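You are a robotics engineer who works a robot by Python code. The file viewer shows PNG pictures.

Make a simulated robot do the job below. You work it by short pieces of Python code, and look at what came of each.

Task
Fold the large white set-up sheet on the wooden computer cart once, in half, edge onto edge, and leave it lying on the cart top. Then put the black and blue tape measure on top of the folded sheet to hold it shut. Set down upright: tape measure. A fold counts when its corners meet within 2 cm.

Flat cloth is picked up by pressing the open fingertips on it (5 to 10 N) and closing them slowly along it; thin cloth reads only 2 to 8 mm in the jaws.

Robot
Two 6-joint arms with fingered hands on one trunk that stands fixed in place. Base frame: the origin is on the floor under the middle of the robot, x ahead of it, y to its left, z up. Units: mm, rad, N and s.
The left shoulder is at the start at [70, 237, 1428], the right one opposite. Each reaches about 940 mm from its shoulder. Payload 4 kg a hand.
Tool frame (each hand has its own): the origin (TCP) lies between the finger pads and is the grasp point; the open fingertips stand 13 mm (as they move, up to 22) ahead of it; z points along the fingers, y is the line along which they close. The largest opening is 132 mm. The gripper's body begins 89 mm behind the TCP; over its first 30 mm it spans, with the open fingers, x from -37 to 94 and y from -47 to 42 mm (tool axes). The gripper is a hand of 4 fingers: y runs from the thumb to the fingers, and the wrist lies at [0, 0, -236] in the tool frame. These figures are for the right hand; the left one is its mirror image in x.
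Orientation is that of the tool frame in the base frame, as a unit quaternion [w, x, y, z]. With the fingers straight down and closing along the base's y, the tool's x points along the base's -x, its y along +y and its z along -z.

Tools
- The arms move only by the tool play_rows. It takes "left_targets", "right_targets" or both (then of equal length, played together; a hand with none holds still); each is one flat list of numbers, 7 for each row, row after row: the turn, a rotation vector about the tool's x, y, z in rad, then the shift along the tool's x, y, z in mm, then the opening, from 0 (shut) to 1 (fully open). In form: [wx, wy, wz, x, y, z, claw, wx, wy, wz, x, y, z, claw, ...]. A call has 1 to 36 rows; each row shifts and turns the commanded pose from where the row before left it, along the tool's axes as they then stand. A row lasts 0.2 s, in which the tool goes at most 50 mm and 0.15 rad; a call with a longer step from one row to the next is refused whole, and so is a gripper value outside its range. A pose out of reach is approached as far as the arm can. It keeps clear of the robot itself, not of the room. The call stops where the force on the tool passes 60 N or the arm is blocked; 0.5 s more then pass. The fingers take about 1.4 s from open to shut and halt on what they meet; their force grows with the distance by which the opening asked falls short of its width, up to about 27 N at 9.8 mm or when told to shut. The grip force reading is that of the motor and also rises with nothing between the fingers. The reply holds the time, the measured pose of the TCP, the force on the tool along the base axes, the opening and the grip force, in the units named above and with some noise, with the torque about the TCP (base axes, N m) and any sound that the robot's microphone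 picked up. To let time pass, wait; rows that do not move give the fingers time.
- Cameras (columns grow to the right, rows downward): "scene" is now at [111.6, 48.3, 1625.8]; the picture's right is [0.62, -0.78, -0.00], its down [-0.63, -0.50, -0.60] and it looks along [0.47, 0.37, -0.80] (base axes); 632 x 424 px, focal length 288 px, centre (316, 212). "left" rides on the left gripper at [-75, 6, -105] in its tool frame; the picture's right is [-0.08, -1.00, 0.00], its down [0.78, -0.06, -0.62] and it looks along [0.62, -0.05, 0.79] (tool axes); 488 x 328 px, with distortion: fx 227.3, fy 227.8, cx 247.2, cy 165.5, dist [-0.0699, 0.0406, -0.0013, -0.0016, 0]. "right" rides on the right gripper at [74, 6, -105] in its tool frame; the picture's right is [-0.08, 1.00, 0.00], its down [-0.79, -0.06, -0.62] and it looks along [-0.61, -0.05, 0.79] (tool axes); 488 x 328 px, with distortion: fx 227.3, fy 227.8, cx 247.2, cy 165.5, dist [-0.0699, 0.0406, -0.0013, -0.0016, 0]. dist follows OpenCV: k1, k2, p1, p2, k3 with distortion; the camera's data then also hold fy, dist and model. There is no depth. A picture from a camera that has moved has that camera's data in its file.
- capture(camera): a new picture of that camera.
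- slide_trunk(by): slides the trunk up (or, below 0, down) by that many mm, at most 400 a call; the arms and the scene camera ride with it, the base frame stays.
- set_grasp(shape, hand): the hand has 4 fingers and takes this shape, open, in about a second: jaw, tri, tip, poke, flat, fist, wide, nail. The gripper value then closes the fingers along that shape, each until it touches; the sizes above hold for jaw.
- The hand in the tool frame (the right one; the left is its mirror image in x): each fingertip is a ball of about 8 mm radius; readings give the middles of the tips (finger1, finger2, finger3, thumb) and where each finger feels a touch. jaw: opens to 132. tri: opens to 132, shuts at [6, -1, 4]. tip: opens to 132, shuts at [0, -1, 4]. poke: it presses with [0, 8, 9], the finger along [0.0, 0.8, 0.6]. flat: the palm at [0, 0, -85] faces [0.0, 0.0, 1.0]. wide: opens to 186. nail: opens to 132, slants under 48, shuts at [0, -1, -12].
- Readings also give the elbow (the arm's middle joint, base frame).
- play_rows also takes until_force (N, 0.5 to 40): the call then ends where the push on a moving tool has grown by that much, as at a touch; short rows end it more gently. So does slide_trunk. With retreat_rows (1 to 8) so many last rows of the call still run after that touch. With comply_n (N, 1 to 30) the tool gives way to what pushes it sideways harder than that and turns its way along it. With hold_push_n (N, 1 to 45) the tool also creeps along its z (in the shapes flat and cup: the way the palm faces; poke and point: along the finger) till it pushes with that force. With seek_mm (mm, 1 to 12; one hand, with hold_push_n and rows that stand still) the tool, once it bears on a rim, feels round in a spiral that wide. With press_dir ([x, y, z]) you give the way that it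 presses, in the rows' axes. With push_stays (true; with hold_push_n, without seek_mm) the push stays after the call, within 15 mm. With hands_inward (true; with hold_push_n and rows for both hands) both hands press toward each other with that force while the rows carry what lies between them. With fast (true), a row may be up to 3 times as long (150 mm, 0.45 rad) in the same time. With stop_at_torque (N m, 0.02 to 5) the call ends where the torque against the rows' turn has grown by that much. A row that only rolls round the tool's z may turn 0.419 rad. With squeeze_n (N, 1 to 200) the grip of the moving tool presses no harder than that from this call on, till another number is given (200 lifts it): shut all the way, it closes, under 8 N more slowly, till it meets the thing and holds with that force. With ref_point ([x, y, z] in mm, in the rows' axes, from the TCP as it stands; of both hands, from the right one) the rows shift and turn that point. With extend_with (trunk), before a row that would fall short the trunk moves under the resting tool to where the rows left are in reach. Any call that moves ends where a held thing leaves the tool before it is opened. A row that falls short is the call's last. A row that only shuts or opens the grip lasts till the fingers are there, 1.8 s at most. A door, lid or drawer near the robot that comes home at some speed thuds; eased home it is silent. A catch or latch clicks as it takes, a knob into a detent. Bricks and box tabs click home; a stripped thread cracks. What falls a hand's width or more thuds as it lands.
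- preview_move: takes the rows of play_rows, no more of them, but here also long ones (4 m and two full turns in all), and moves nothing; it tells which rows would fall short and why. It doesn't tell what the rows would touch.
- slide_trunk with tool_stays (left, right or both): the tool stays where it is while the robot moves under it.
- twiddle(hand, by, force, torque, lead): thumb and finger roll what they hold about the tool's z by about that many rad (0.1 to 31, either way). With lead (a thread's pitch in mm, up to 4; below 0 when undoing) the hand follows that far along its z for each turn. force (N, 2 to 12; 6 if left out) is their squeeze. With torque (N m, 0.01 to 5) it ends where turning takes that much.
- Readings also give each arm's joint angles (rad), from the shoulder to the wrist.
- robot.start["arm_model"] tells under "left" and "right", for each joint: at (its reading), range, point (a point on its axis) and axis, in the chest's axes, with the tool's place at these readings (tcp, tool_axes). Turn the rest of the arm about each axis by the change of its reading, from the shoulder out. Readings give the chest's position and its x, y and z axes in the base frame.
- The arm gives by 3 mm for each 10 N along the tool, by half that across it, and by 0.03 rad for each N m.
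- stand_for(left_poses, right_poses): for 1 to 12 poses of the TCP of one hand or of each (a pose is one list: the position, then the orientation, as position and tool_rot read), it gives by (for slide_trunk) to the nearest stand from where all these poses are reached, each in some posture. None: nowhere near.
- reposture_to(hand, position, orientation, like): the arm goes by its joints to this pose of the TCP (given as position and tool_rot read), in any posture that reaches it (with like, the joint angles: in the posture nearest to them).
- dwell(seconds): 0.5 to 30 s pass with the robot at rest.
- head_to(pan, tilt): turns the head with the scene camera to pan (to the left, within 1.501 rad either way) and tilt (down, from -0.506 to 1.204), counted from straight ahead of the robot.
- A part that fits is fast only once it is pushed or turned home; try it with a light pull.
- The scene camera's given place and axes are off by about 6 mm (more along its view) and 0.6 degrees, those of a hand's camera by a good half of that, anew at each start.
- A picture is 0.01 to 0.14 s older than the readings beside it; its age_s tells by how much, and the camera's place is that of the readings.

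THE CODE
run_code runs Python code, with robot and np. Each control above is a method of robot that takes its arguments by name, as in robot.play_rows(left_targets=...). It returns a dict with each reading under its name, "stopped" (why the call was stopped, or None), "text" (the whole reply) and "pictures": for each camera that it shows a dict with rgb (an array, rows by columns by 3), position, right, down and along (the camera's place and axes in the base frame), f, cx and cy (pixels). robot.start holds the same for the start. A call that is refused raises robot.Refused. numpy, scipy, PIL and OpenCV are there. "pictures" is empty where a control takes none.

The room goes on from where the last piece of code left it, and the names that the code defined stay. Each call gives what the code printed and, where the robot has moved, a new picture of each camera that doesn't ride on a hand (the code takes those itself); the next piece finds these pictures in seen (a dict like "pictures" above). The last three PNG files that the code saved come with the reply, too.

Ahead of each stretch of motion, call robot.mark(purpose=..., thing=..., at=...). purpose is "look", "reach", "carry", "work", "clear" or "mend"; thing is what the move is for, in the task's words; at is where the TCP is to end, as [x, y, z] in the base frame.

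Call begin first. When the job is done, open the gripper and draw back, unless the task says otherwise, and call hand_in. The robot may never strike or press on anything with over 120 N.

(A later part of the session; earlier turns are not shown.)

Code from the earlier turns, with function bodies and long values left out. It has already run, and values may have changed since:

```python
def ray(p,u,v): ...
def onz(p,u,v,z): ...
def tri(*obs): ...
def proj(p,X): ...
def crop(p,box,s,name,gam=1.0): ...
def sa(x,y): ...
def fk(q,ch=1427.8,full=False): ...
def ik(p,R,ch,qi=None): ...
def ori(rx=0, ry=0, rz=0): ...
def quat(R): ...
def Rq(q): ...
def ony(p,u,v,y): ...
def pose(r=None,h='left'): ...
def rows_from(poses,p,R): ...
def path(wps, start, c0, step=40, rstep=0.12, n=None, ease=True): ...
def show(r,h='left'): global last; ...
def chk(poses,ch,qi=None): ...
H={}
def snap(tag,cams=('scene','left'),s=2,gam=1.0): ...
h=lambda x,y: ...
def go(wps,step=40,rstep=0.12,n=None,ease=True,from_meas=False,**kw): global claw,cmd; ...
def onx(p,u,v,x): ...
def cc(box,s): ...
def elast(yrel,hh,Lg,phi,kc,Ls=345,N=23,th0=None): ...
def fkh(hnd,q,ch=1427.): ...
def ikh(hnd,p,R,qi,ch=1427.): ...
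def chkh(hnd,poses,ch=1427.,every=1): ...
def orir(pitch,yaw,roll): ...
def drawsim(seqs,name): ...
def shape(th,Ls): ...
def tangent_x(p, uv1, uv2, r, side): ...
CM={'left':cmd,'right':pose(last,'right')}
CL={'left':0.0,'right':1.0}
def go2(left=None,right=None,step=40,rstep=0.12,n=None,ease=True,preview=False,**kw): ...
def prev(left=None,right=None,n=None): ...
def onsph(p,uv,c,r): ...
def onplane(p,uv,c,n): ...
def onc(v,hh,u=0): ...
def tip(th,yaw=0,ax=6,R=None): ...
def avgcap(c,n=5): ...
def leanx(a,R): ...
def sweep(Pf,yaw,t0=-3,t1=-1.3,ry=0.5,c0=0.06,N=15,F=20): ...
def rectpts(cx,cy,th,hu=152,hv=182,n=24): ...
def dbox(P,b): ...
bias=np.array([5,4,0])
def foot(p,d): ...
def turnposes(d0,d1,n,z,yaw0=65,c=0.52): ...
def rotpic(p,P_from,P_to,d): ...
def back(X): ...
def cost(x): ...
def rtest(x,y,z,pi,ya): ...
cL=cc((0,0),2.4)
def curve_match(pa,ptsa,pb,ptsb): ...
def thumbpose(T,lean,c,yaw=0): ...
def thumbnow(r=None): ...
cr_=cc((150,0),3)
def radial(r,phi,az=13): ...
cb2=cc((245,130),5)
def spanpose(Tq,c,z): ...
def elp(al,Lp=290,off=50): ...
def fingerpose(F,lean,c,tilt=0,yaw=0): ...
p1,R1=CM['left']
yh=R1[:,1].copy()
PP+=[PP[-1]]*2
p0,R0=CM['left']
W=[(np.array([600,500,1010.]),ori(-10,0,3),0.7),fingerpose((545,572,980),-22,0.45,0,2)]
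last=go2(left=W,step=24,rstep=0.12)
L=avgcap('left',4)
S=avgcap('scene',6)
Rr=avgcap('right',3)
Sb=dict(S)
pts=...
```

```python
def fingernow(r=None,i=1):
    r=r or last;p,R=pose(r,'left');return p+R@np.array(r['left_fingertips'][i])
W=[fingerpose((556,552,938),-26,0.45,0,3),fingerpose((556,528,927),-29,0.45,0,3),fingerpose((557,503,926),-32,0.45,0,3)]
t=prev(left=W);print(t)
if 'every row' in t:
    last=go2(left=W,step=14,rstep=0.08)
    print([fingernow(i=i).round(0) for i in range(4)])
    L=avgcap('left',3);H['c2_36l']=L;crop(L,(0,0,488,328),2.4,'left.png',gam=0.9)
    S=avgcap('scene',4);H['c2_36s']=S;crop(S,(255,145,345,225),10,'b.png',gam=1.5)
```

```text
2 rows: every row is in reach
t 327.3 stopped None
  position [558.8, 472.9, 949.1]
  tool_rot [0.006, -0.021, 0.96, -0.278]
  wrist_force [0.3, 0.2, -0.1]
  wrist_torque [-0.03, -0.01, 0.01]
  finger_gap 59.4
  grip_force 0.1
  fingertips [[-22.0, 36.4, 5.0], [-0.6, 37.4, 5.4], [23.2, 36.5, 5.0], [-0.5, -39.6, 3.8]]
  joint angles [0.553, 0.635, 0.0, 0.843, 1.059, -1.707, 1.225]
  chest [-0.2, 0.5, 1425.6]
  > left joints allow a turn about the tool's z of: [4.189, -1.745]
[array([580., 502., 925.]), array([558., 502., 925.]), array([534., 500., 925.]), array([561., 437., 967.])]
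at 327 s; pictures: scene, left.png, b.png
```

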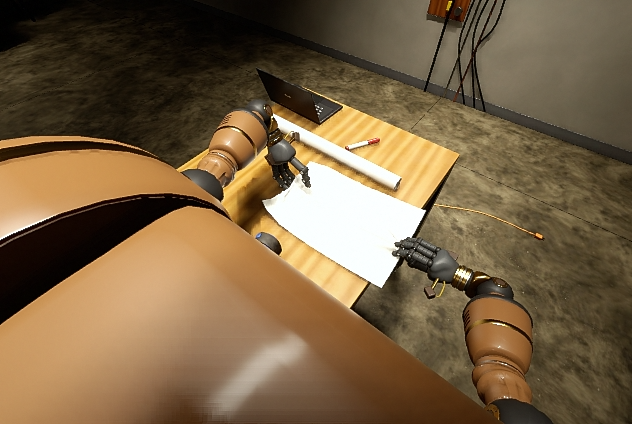

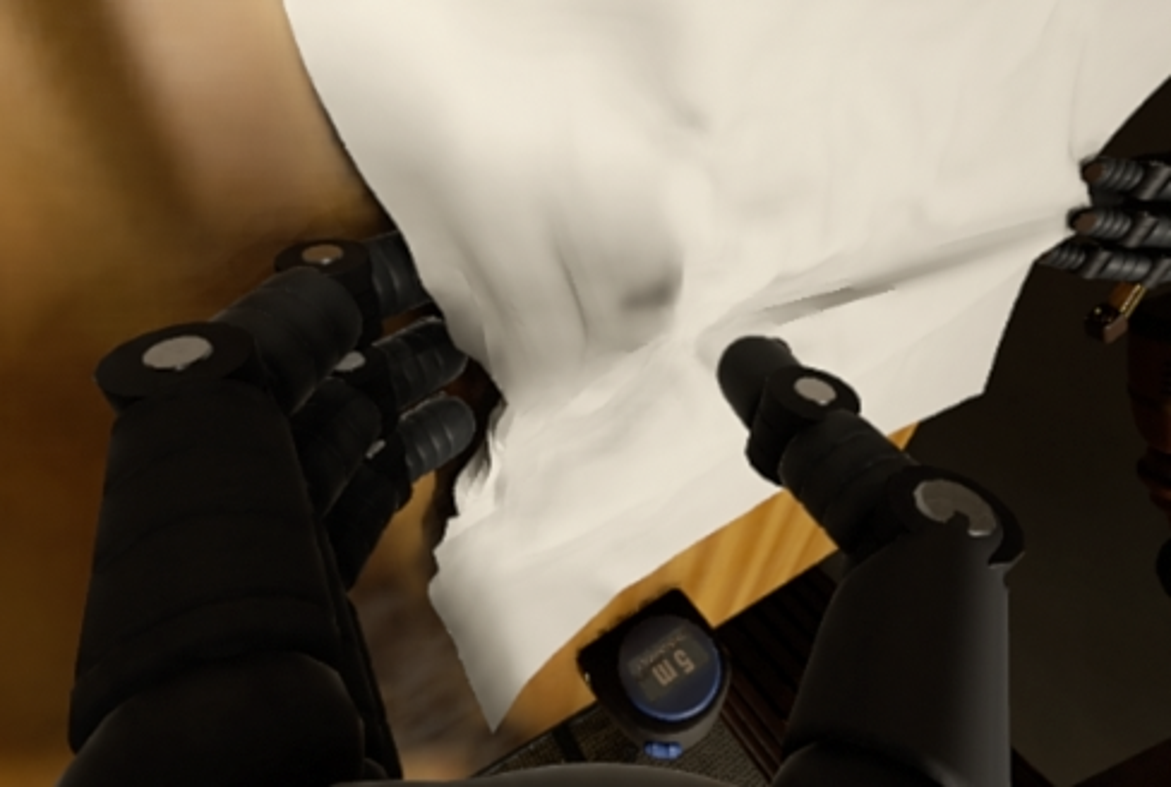

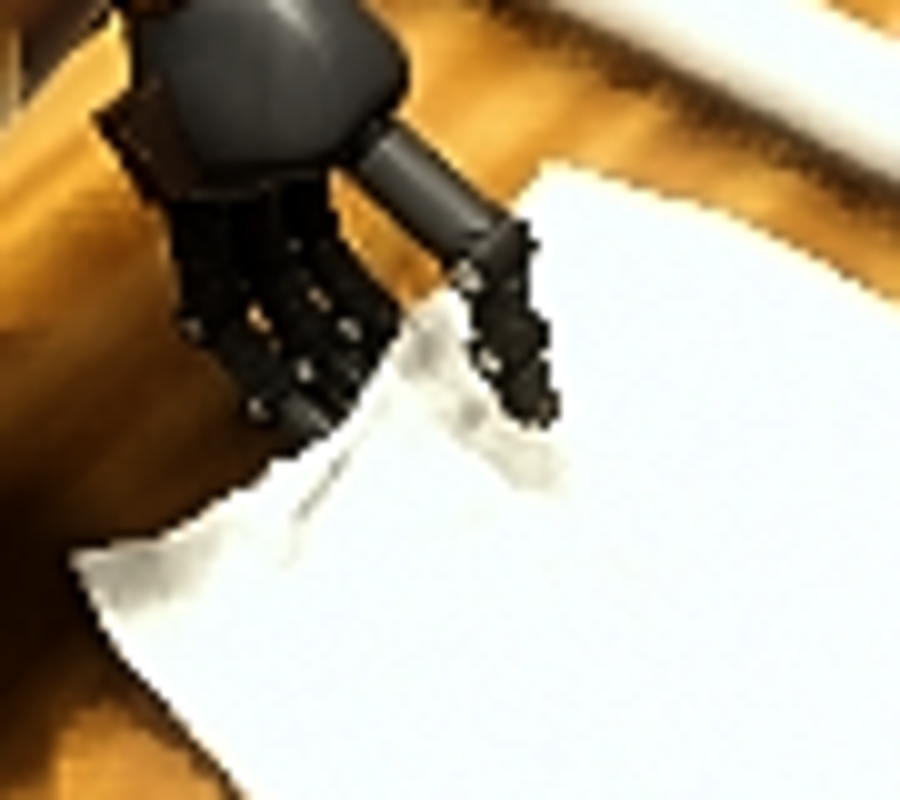

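```python
W=[fingerpose((557,486,927),-35,0.45,0,3),fingerpose((557,472,943),-42,0.42,0,3),fingerpose((557,456,972),-48,0.36,0,3),fingerpose((557,442,1003),-50,0.3,0,3)]
t=prev(left=W);print(t)
if 'every row' in t:
    robot.mark(purpose='work',thing='set-up sheet',at=list(W[-1][0].round(0)))
    last=go2(left=W,step=13,rstep=0.06)
    print([fingernow(i=i).round(0) for i in range(4)])
    L=avgcap('left',3);H['c2_37l']=L;crop(L,(0,0,488,328),2.4,'left.png',gam=0.9)
    S=avgcap('scene',4);H['c2_37s']=S;crop(S,(245,120,445,310),5,'b.png',gam=2.0)
    Rr=avgcap('right',3);H['c2_37r']=Rr;crop(Rr,(150,0,488,250),3,'right.png',gam=1.8)
```

```text
3 rows: every row is in reach
t 329.7 stopped None
  position [557.2, 427.8, 1027.2]
  tool_rot [0.007, -0.021, 0.905, -0.426]
  wrist_force [-0.9, -0.5, -0.3]
  wrist_torque [-0.03, 0.0, -0.01]
  finger_gap 39.4
  grip_force 0.0
  fingertips [[-23.0, 28.2, 5.4], [-1.2, 28.4, 4.5], [23.1, 27.6, 4.6], [0.0, -29.5, 3.4]]
  joint angles [0.545, 0.681, 0.0, 0.908, 1.415, -1.841, 1.342]
  chest [0.2, 0.5, 1425.6]
  > left joints allow a turn about the tool's z of: [4.363, -1.571]
[array([ 579.,  443., 1002.]), array([ 558.,  442., 1002.]), array([ 533.,  441., 1003.]), array([ 558.,  406., 1048.])]
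at 330 s; pictures: scene, left.png, b.png, right.png
```

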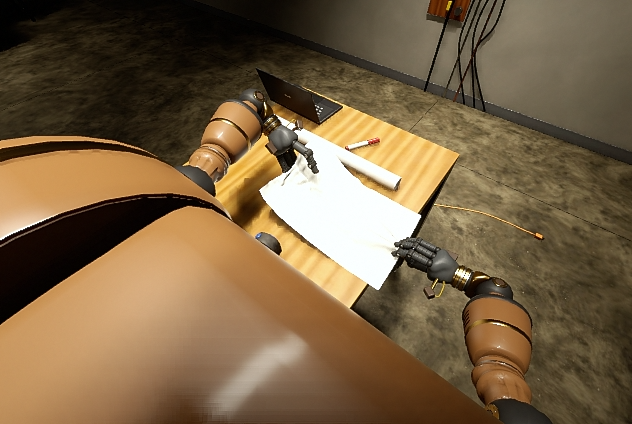

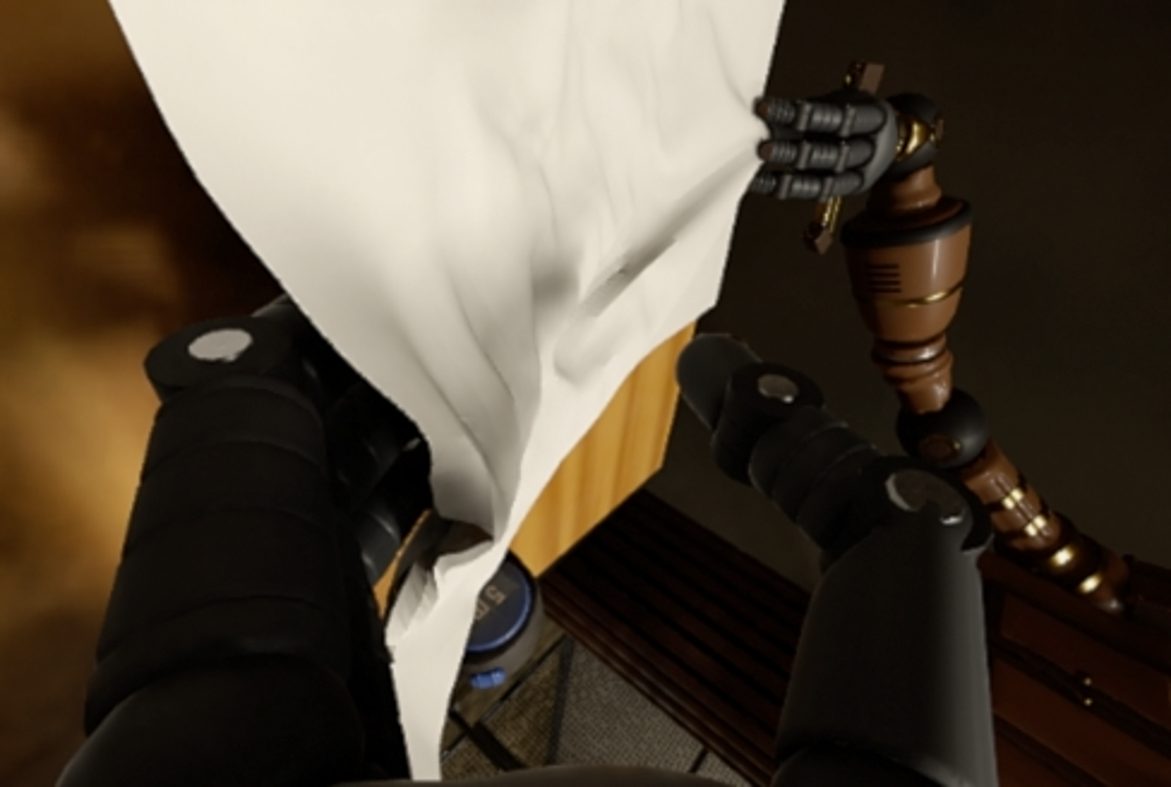

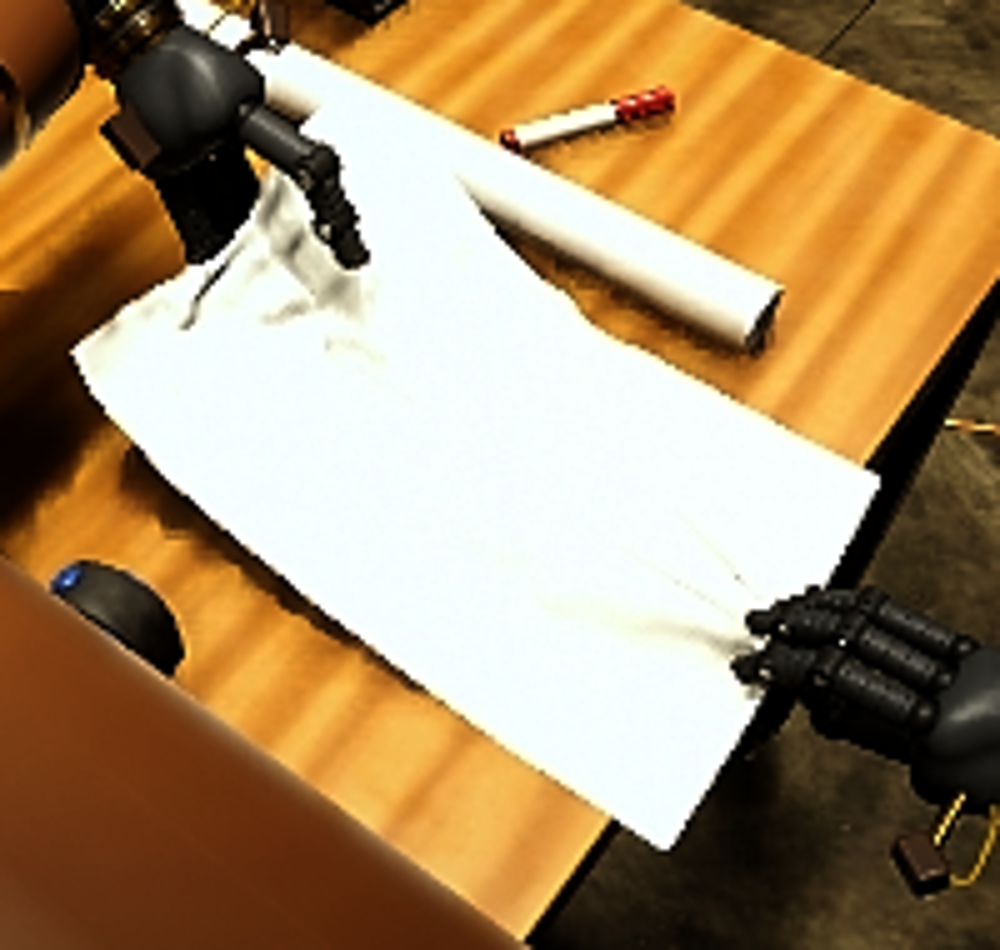

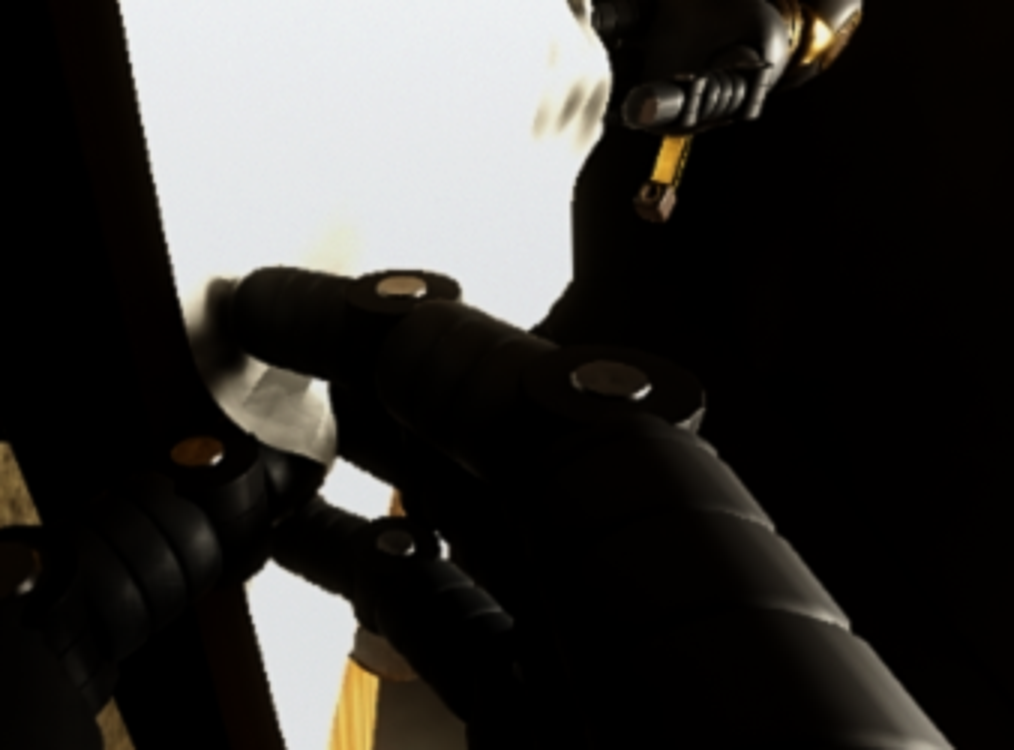

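```python
W=[fingerpose((557,438,1010),-50,0.12,0,3),fingerpose((557,434,1016),-49,0.0,0,3)]
last=go2(left=W,n=4,ease=False,squeeze_n=3)
last=robot.play_rows(left_targets=[0,0,0,0,0,0,0.0]);show(last)
last=robot.dwell(seconds=0.6);show(last)
L=avgcap('left',2);H['c2_38l']=L;crop(L,(0,0,488,328),2.4,'left.png',gam=0.9)
S=avgcap('scene',4);H['c2_38s']=S;crop(S,(245,120,445,310),5,'b.png',gam=2.0)
```

```text
t 331.2 stopped None
  position [557.7, 432.9, 1025.7]
  tool_rot [0.011, -0.02, 0.908, -0.418]
  wrist_force [0.4, 0.0, -0.3]
  wrist_torque [0.01, 0.02, -0.02]
  finger_gap 9.2
  grip_force 0.0
  fingertips [[-22.0, 11.9, 4.5], [0.0, 11.7, 4.6], [22.9, 11.9, 4.8], [0.0, -15.6, 3.3]]
  joint angles [0.543, 0.686, 0.0, 0.906, 1.405, -1.834, 1.332]
  chest [-0.5, 0.4, 1425.6]
  > left joints allow a turn about the tool's z of: [4.189, -1.571]
t 332.2 stopped None
  position [557.5, 433.9, 1025.3]
  tool_rot [0.011, -0.02, 0.908, -0.418]
  wrist_force [-0.5, 0.7, 0.3]
  wrist_torque [-0.04, 0.0, -0.05]
  finger_gap 0.0
  grip_force 3.2
  fingertips [[-22.8, 1.3, 5.6], [0.0, 6.2, 7.0], [22.7, 0.0, 4.2], [-0.1, -10.2, 5.1]]
  joint angles [0.543, 0.686, 0.0, 0.908, 1.407, -1.836, 1.332]
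  chest [0.0, 0.4, 1425.6]
  > left joints allow a turn about the tool's z of: [4.189, -1.571]
t 333.0 stopped None
  position [557.7, 433.7, 1025.3]
  tool_rot [0.011, -0.02, 0.908, -0.418]
  wrist_force [0.3, 0.0, 0.3]
  wrist_torque [0.01, -0.01, -0.03]
  finger_gap 0.0
  grip_force 3.0
  fingertips [[-22.9, 0.0, 5.0], [0.0, 6.2, 7.0], [22.7, 0.0, 4.2], [-0.1, -10.2, 5.1]]
  joint angles [0.543, 0.686, 0.0, 0.908, 1.407, -1.836, 1.332]
  chest [0.1, 0.4, 1425.6]
at 333 s; pictures: scene, left.png, b.png
```

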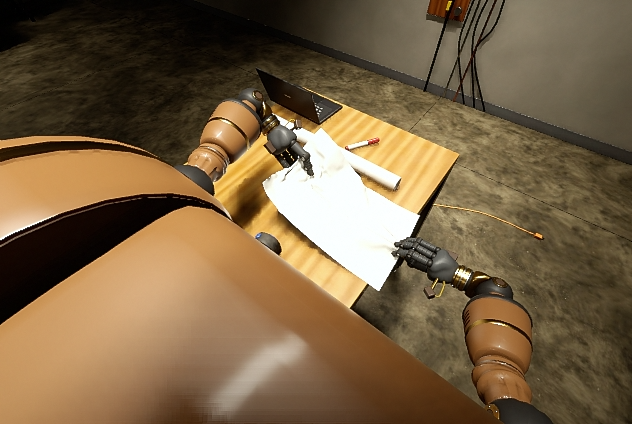

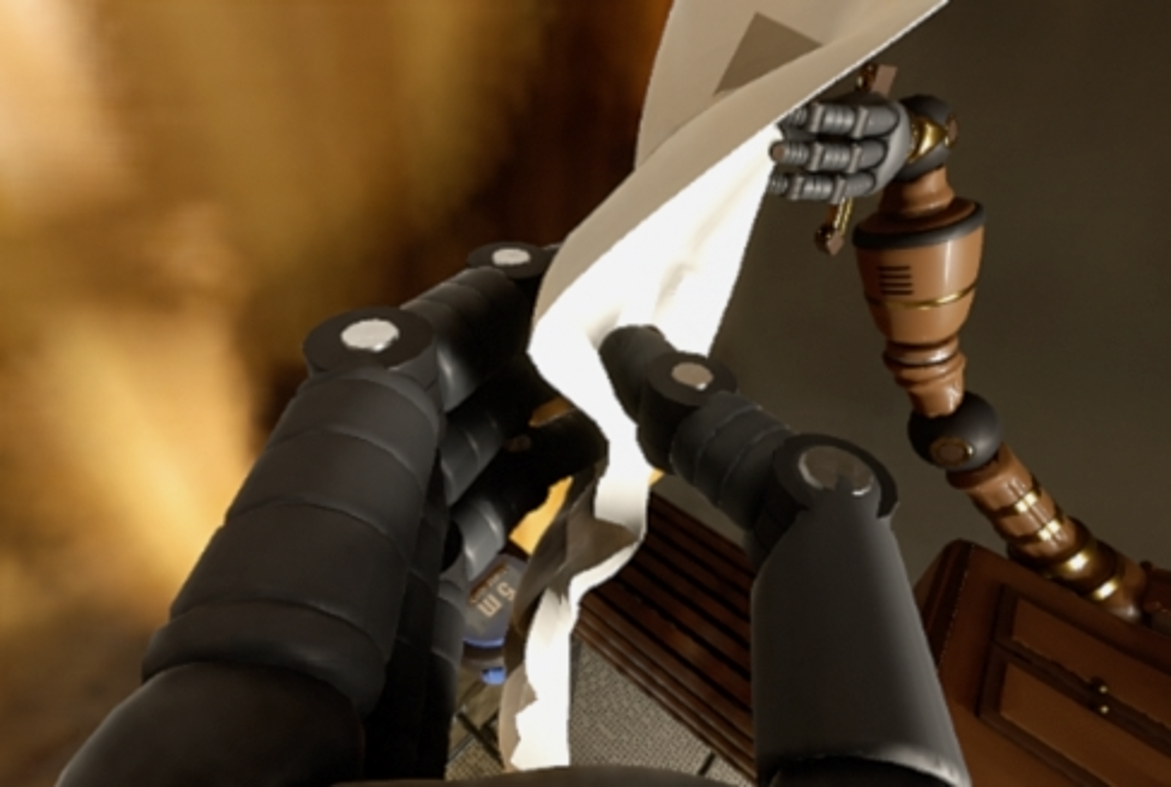

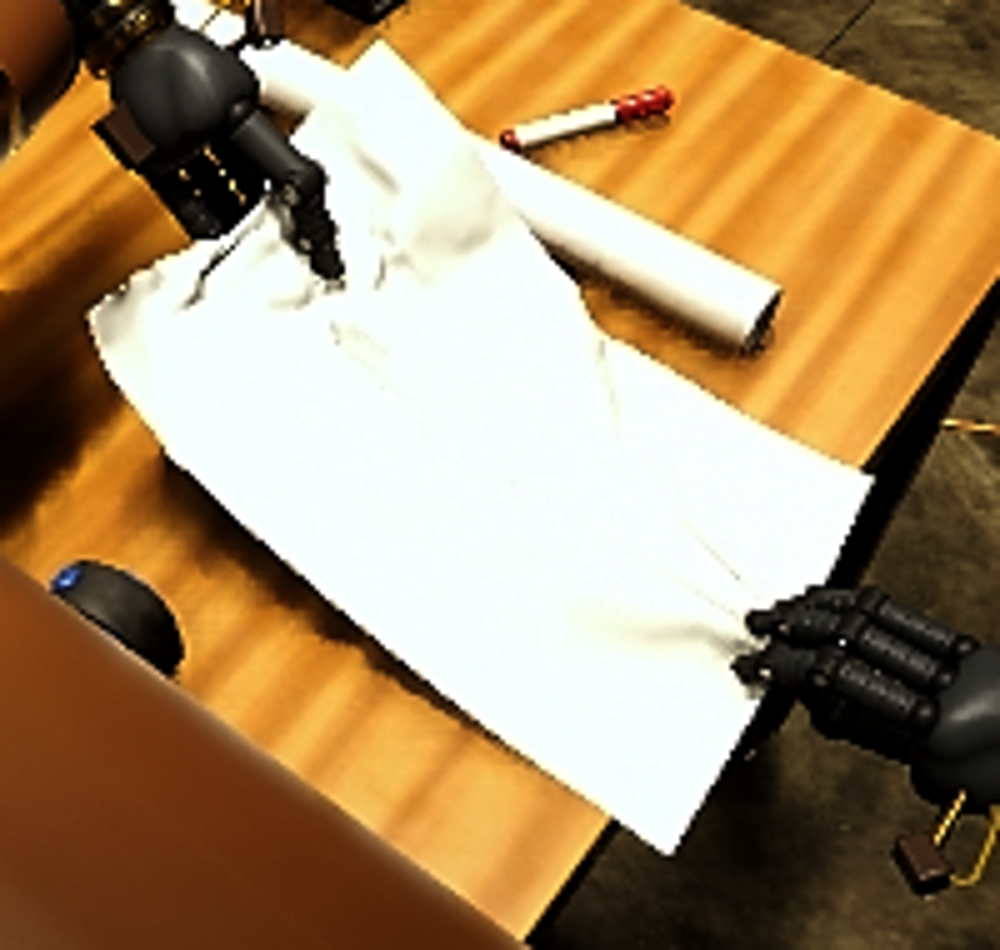

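```python
def slot(al,lean,tilt,c=0.025,x=558,Lp=285):
    y,z=elp(al,Lp,50);R=ori(lean,tilt,3);return (np.array([x,y,z])-R@np.array([0,0,5.]),R,c)
W=[slot(24,-32,0),slot(33,-8,2),slot(42,10,10),slot(50,22,14)]
t=prev(left=W);print(t,[w[0].round(0) for w in W])
if 'every row' in t:
    robot.mark(purpose='work',thing='set-up sheet',at=[560,175,930])
    last=robot.play_rows(left_targets=[0,0,0,0,0,0,0.025]);CL['left']=0.025;show(last)
    last=go2(left=W,step=18,rstep=0.1)
    L=avgcap('left',2);H['c2_39l']=L;crop(L,(0,0,488,328),2.4,'left.png',gam=0.9)
    S=avgcap('scene',4);H['c2_39s']=S;crop(S,(245,100,465,310),4.5,'b.png',gam=2.0)
    Rr=avgcap('right',3);H['c2_39r']=Rr;crop(Rr,(0,0,488,328),2,'right.png',gam=1.2)
```

```text
10 rows: left hand would fall short: row 6, 7, 8, 9, 10 (row 6: joint 5 at its end (1 is at the shoulder); short by 5.0 mm and 0.035 rad; no clear posture reaches the last pose from here; it does with the tool turned by [0.017, -0.244, -0.105] rad about the base axes; with extend_with the robot looks for a place from which the rows are in reach) [array([ 558.,  422., 1038.]), array([ 558.,  390., 1071.]), array([ 557.,  353., 1094.]), array([ 557.,  318., 1106.])]
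at 333 s; pictures: scene
```

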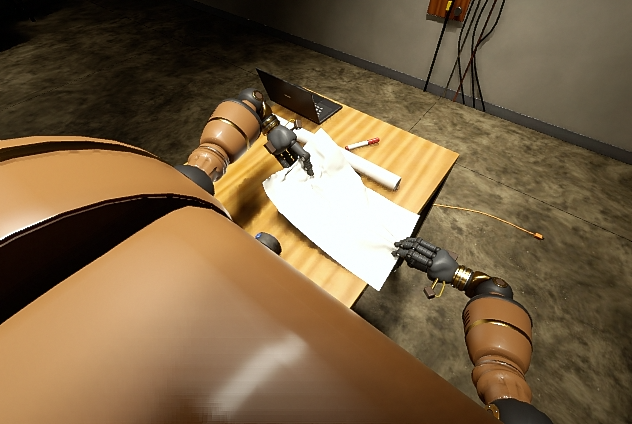

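```python
def mintilt(p,lean,yaw=3,lim=-1.965):
    for tilt in range(0,45,1):
        R=ori(lean,tilt,yaw);q2,e=ikh('left',np.array(p),R,np.array([0.5,0.3,0,1.3,0.3,-1.8,1.5]))
        if e<0.5 and q2[5]>lim: return tilt,q2
    return None,q2
for Lp,off in ((285,50),(265,70)):
  for al,lean in [(24,-32),(29,-20),(33,-8),(38,2),(42,10),(50,22),(60,20),(70,10),(80,0),(90,-4)]:
    y,z=elp(al,Lp,off);t_,q2=mintilt([558,y,z+5],lean);print(Lp,al,round(y),round(z),lean,t_,q2.round(2))
```

```text
285 24 419 1034 -32 0 [ 0.46  0.68  0.    1.26  1.18 -1.83  1.57]
285 29 404 1052 -20 0 [ 0.46  0.62  0.    1.46  0.96 -1.92  1.69]
285 33 390 1066 -8 6 [ 0.41  0.55  0.    1.68  0.72 -1.95  1.76]
285 38 370 1080 2 15 [ 0.34  0.45  0.    1.89  0.44 -1.95  1.74]
285 42 354 1089 10 20 [ 0.31  0.31  0.    2.    0.14 -1.96  1.62]
285 50 320 1101 22 19 [ 0.34 -0.02  0.    2.   -0.43 -1.96  1.32]
285 60 276 1106 20 19 [ 0.35 -0.17  0.    2.   -0.56 -1.95  1.28]
285 70 234 1098 10 21 [ 0.32 -0.2   0.    2.03 -0.41 -1.96  1.39]
285 80 198 1080 0 20 [ 0.3  -0.18  0.    2.01 -0.22 -1.96  1.53]
285 90 170 1053 -4 15 [ 0.31 -0.2   0.    1.92 -0.16 -1.96  1.59]
265 24 422 1026 -32 0 [ 0.46  0.67  0.    1.24  1.17 -1.82  1.55]
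265 29 407 1043 -20 0 [ 0.46  0.62  0.    1.44  0.96 -1.91  1.67]
265 33 394 1056 -8 4 [ 0.42  0.54  0.    1.64  0.7  -1.96  1.73]
265 38 376 1069 2 13 [ 0.35  0.45  0.    1.85  0.44 -1.95  1.73]
265 42 361 1077 10 18 [ 0.31  0.32  0.    1.96  0.15 -1.95  1.62]
265 50 329 1089 22 18 [ 0.33  0.02  0.    1.97 -0.39 -1.95  1.35]
265 60 288 1093 20 18 [ 0.34 -0.12  0.    1.98 -0.5  -1.95  1.31]
265 70 249 1086 10 20 [ 0.31 -0.13  0.    2.01 -0.33 -1.96  1.43]
265 80 216 1069 0 19 [ 0.3  -0.1   0.    1.99 -0.13 -1.96  1.57]
265 90 190 1044 -4 15 [ 0.3  -0.13  0.    1.92 -0.08 -1.95  1.62]
at 333 s; pictures: none, as the robot has not moved
```

```python
W=[slot(24,-32,0),slot(33,-8,8),slot(42,10,21),slot(50,22,20)]
t=prev(left=W);print(t)
if 'every row' in t:
    robot.mark(purpose='work',thing='set-up sheet',at=[560,175,930])
    last=robot.play_rows(left_targets=[0,0,0,0,0,0,0.025]);CL['left']=0.025;show(last)
    last=go2(left=W,step=18,rstep=0.11)
    L=avgcap('left',2);H['c2_39l']=L;crop(L,(0,0,488,328),2.4,'left.png',gam=0.9)
    S=avgcap('scene',4);H['c2_39s']=S;crop(S,(245,100,465,310),4.5,'b.png',gam=2.0)
    Rr=avgcap('right',3);H['c2_39r']=Rr;crop(Rr,(0,0,488,328),2,'right.png',gam=1.2)
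```

```text
10 rows: every row is in reach
t 334.2 stopped None
  position [559.7, 431.5, 1024.0]
  tool_rot [0.012, -0.02, 0.908, -0.419]
  wrist_force [0.7, 0.3, -0.4]
  wrist_torque [0.01, 0.0, -0.02]
  finger_gap 4.5
  grip_force 0.1
  fingertips [[-23.1, 9.5, 4.4], [-0.1, 9.6, 3.8], [23.7, 8.8, 4.7], [0.1, -10.8, 3.1]]
  joint angles [0.548, 0.681, 0.0, 0.902, 1.4, -1.836, 1.328]
  chest [0.1, 0.3, 1425.6]
  > left joints allow a turn about the tool's z of: [4.189, -1.571]
t 338.0 stopped None
  position [555.2, 318.5, 1105.5]
  tool_rot [0.166, 0.011, 0.968, 0.188]
  wrist_force [0.7, 1.2, 0.6]
  wrist_torque [-0.01, -0.03, 0.0]
  finger_gap 4.6
  grip_force 0.1
  fingertips [[-23.1, 9.5, 4.4], [-0.1, 9.6, 3.8], [23.1, 10.0, 4.7], [0.1, -10.8, 3.1]]
  joint angles [0.318, -0.012, 0.0, 2.023, -0.414, -1.955, 1.319]
  chest [0.1, 0.2, 1425.6]
  > left joints allow a turn about the tool's z of: [4.189, -1.571]
at 338 s; pictures: scene, left.png, b.png, right.png
```

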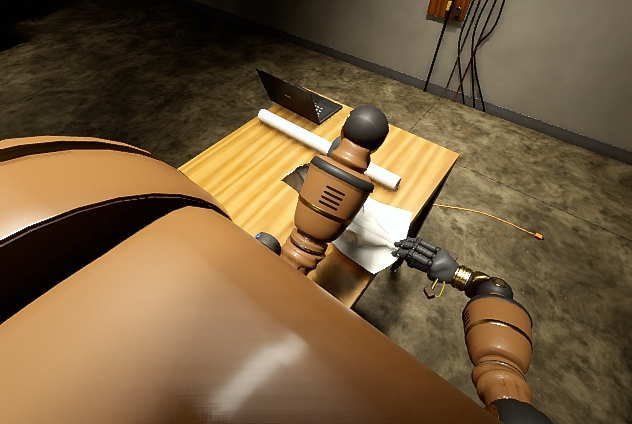

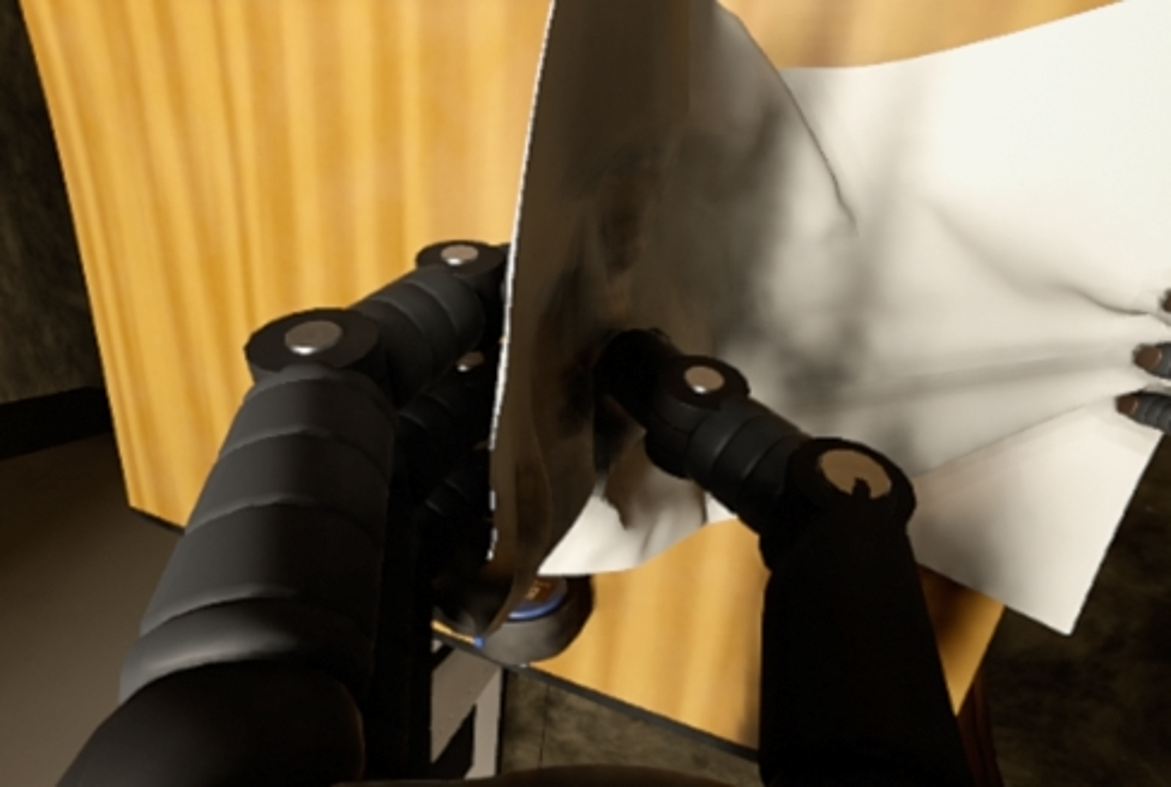

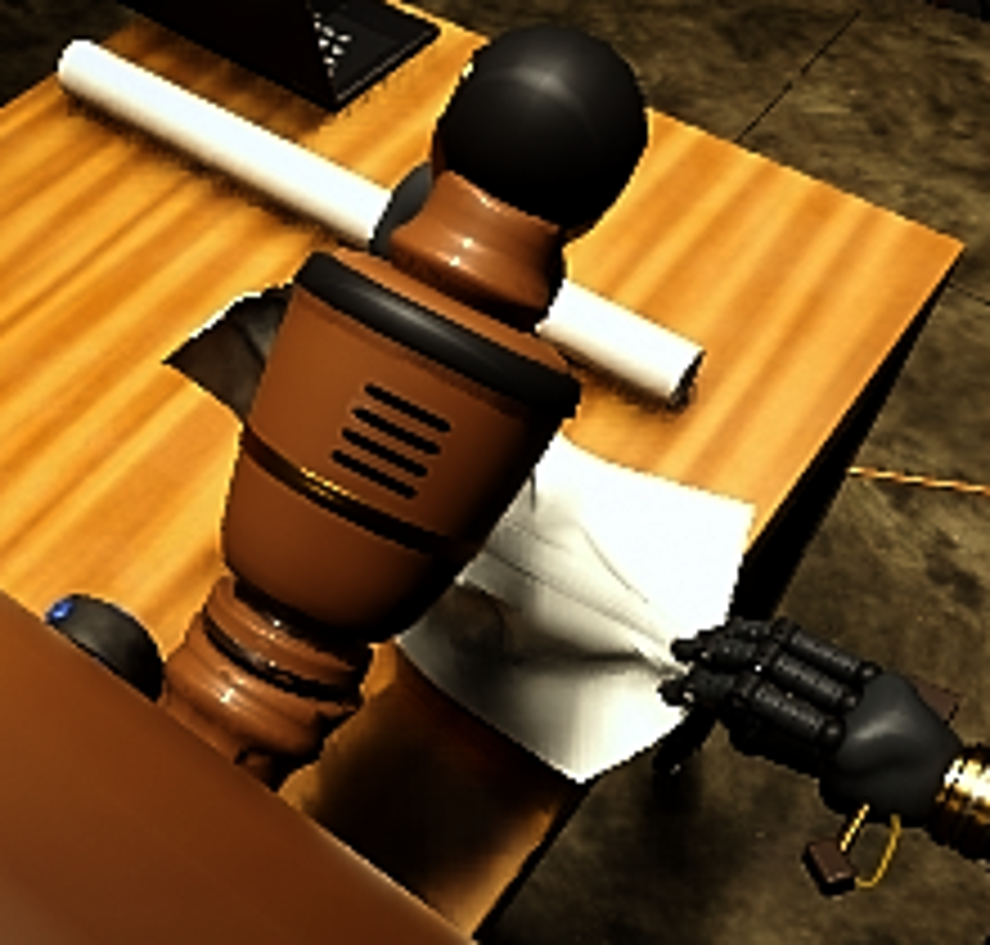

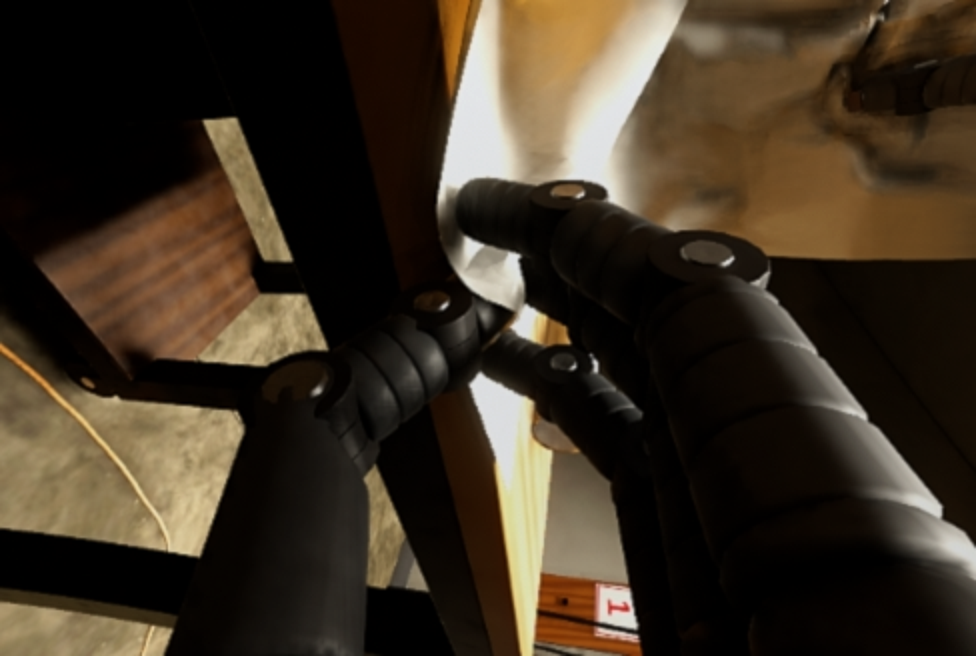

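```python
S=avgcap('scene',6);H['c2_39s']=S;Sb=dict(S);Sb['position']=np.array(S['position'])-bias;c5=cc((245,100),4.5)
L=avgcap('left',6);H['c2_39l']=L;Rr=avgcap('right',6);H['c2_39r']=Rr
print('Bn',tri((L,*cL(1068,635)),(Sb,*c5(585,785))))
print('Bf',tri((Rr,*h(510,487)),(Sb,*c5(752,505))))
print('An',tri((L,*cL(480,645)),(Sb,*c5(163,360))))
print('near edge');curve_match(L,[cL(1000,603),cL(925,565)],Sb,[c5(585,785),c5(480,720),c5(400,650)])
print('far edge');curve_match(L,[cL(1120,0),cL(1000,35),cL(880,65)],Sb,[c5(752,505),c5(640,478),c5(560,435)])
print('far edge R');curve_match(L,[cL(880,65),cL(800,68),cL(720,0)],Rr,[h(560,330),h(660,262),h(780,258),h(976,260)])
crop(L,(0,0,488,328),2.4,'left.png',gam=0.55);crop(Rr,(200,0,488,200),4,'right.png',gam=0.7)
show(last,'right')
```

```text
Bn (array([438.65, 123.28, 960.45]), [np.float64(1.4599923783684758), np.float64(1.4599923783683997)])
Bf (array([708.23, 147.98, 916.98]), [np.float64(2.8053009756652583), np.float64(2.805300975665196)])
An (array([ 434.69,  384.14, 1099.71]), [np.float64(32.131454805613615), np.float64(32.13145480561363)])
near edge
[441. 151. 955.] 0.3 6
[445. 183. 945.] 0.1 12
far edge
[694. 182. 920.] 0.5 7
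[684. 218. 918.] 0.7 14
[667. 262. 937.] 0.2 26
far edge R
[ 629.  271. 1082.] 0.1 32
[ 643.  290. 1023.] 0.1 19
[ 658.  317. 1030.] 0.1 19
t 338.0 stopped None
  position [561.3, 112.5, 927.6]
  tool_rot [0.0, 0.002, 0.765, 0.644]
  wrist_force [0.7, -0.2, 0.3]
  wrist_torque [0.0, 0.01, 0.03]
  finger_gap 0.1
  grip_force 7.2
  fingertips [[23.0, -1.8, 3.2], [-0.4, 8.7, 8.8], [-22.7, -3.3, 4.3], [-0.6, -4.9, 2.7]]
  joint angles [0.487, -0.183, 0.0, 0.668, 1.297, -1.361, -1.948]
  chest [0.1, 0.2, 1425.6]
  > left joints allow a turn about the tool's z of: [4.189, -1.571]
at 338 s; pictures: left.png, right.png
```

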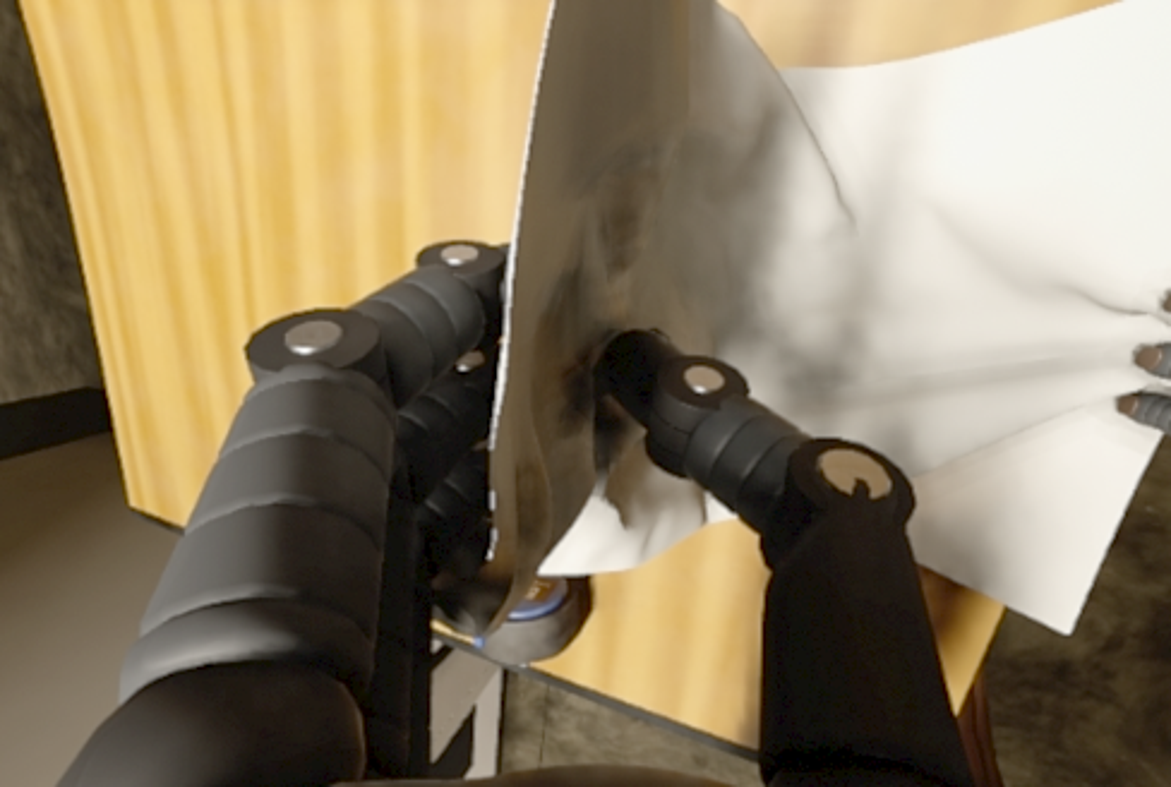

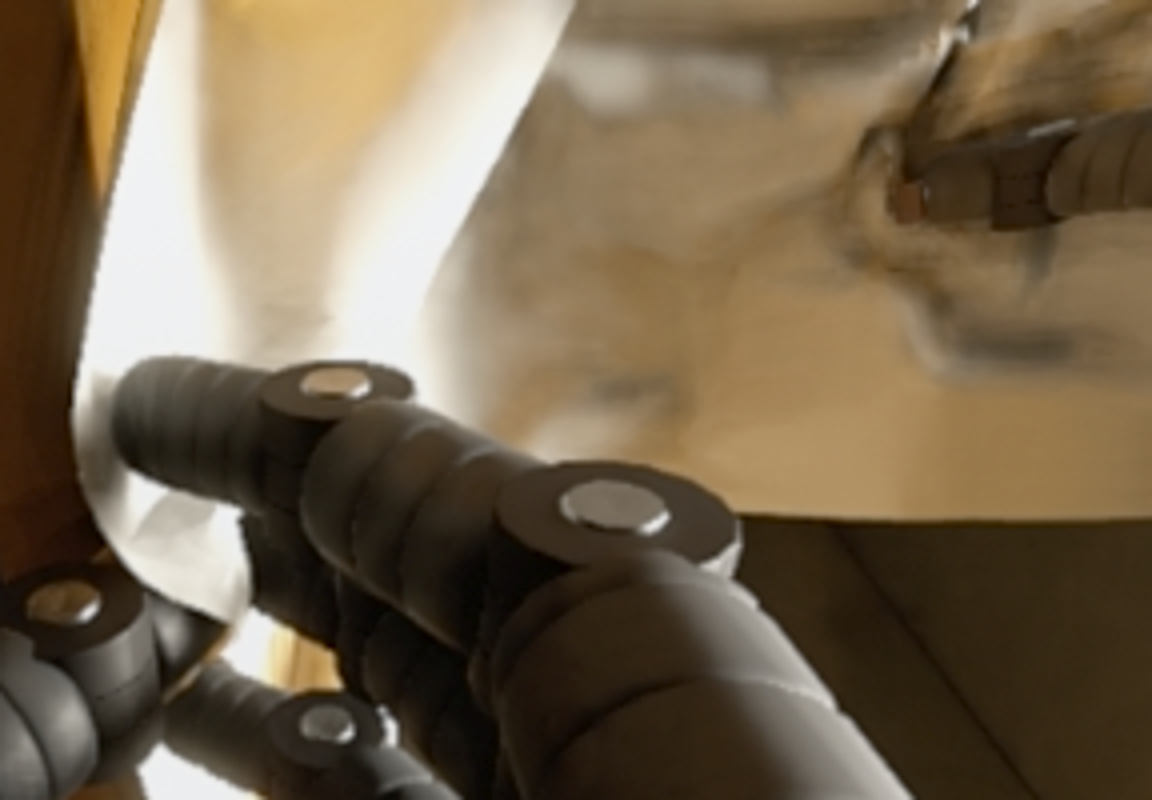

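```python
p,R=pose(last,'left')
for pt in [(553,0),(530,150),(510,280),(497,420),(490,555),(480,645)]:
    o,d=ray(L,*cL(*pt));ot=R.T@(o-p);dt=R.T@d
    print(pt,[(ot+dt*(yy-ot[1])/dt[1]).round(0) for yy in (15,20,25,30)])
print([onz(Sb,*c5(163,360),z).round(0) for z in (1050,1100,1150)])
print([onz(Sb,*c5(240,297),z).round(0) for z in (1050,1100,1150)])
print(proj(L,np.array([onz(Sb,*c5(163,360),z) for z in (1050,1100,1150)]))*2.4)
```

```text
(553, 0) [array([-71.,  15.,  53.]), array([-68.,  20., 136.]), array([-66.,  25., 218.]), array([-63.,  30., 300.])]
(530, 150) [array([-50.,  15.,  -1.]), array([-37.,  20.,  52.]), array([-23.,  25., 105.]), array([-10.,  30., 159.])]
(510, 280) [array([-39.,  15., -31.]), array([-20.,  20.,   7.]), array([-1., 25., 45.]), array([18., 30., 83.])]
(497, 420) [array([-26.,  15., -47.]), array([ -0.,  20., -17.]), array([26., 25., 12.]), array([51., 30., 42.])]
(490, 555) [array([-10.,  15., -58.]), array([ 24.,  20., -34.]), array([ 58.,  25., -10.]), array([92., 30., 14.])]
(480, 645) [array([ -5.,  15., -68.]), array([ 31.,  20., -50.]), array([ 68.,  25., -31.]), array([105.,  30., -13.])]
[array([ 475.,  459., 1050.]), array([ 443.,  423., 1100.]), array([ 411.,  387., 1150.])]
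[array([ 546.,  458., 1050.]), array([ 508.,  422., 1100.]), array([ 470.,  386., 1150.])]
[[325.19 451.85]
 [301.42 600.5 ]
 [262.12 833.42]]
at 338 s; pictures: none, as the robot has not moved
```

```python
W=[fingerpose((558,280,1092),16,0.04,18,11),fingerpose((560,243,1066),7,0.12,16,14),fingerpose((562,218,1032),1,0.24,11,12)]
t=prev(left=W);print(t,[w[0].round(0) for w in W])
if 'every row' in t:
    last=go2(left=W,step=15,rstep=0.08)
    L=avgcap('left',2);H['c2_40l']=L;crop(L,(0,0,488,328),2.4,'left.png',gam=0.8)
    S=avgcap('scene',4);H['c2_40s']=S;crop(S,(265,120,485,320),4.5,'b.png',gam=1.5)
    Rr=avgcap('right',3);H['c2_40r']=Rr;crop(Rr,(0,0,488,328),2,'right.png',gam=1.0)
```

```text
4 rows: left hand would fall short: row 3 (row 3: the arm would meet the robot's body; short by 21.0 mm and 0.07 rad; no clear posture reaches the last pose from here; it does with the tool turned by [-0.244, -0.052, -0.052] rad about the base axes; with extend_with the robot looks for a place from which the rows are in reach) [array([ 559.,  268., 1094.]), array([ 563.,  227., 1069.]), array([ 566.,  194., 1036.])]
at 338 s; pictures: scene
```

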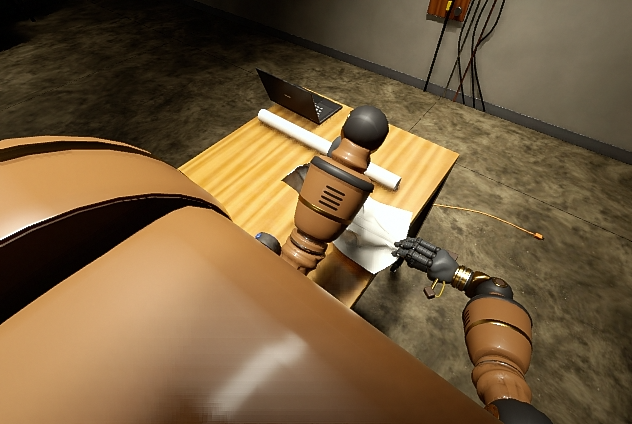

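```python
W=[fingerpose((558,282,1090),12,0.04,19,10),fingerpose((560,247,1064),1,0.12,17,13),fingerpose((562,224,1032),-3,0.22,11,12)]
t=prev(left=W);print(t,[w[0].round(0) for w in W])
if 'every row' in t:
    last=go2(left=W,step=15,rstep=0.08)
    L=avgcap('left',2);H['c2_40l']=L;crop(L,(0,0,488,328),2.4,'left.png',gam=0.8)
    S=avgcap('scene',4);H['c2_40s']=S;crop(S,(265,120,485,320),4.5,'b.png',gam=1.5)
    Rr=avgcap('right',3);H['c2_40r']=Rr;crop(Rr,(0,0,488,328),2,'right.png',gam=1.0)
```

```text
4 rows: every row is in reach [array([ 558.,  270., 1092.]), array([ 562.,  231., 1069.]), array([ 566.,  202., 1038.])]
t 341.0 stopped None
  position [564.9, 202.6, 1039.4]
  tool_rot [0.097, -0.105, 0.99, -0.017]
  wrist_force [0.4, 0.5, 0.6]
  wrist_torque [-0.01, 0.0, -0.05]
  finger_gap 30.4
  grip_force 0.0
  fingertips [[-22.7, 23.1, 5.1], [-0.1, 22.5, 5.5], [23.4, 25.1, 5.1], [0.2, -23.7, 3.9]]
  joint angles [0.342, -0.101, 0.0, 1.838, -0.093, -1.981, 1.759]
  chest [0.1, 0.1, 1425.6]
  > left joints allow a turn about the tool's z of: [4.712, -1.222]
at 341 s; pictures: scene, left.png, b.png, right.png
```

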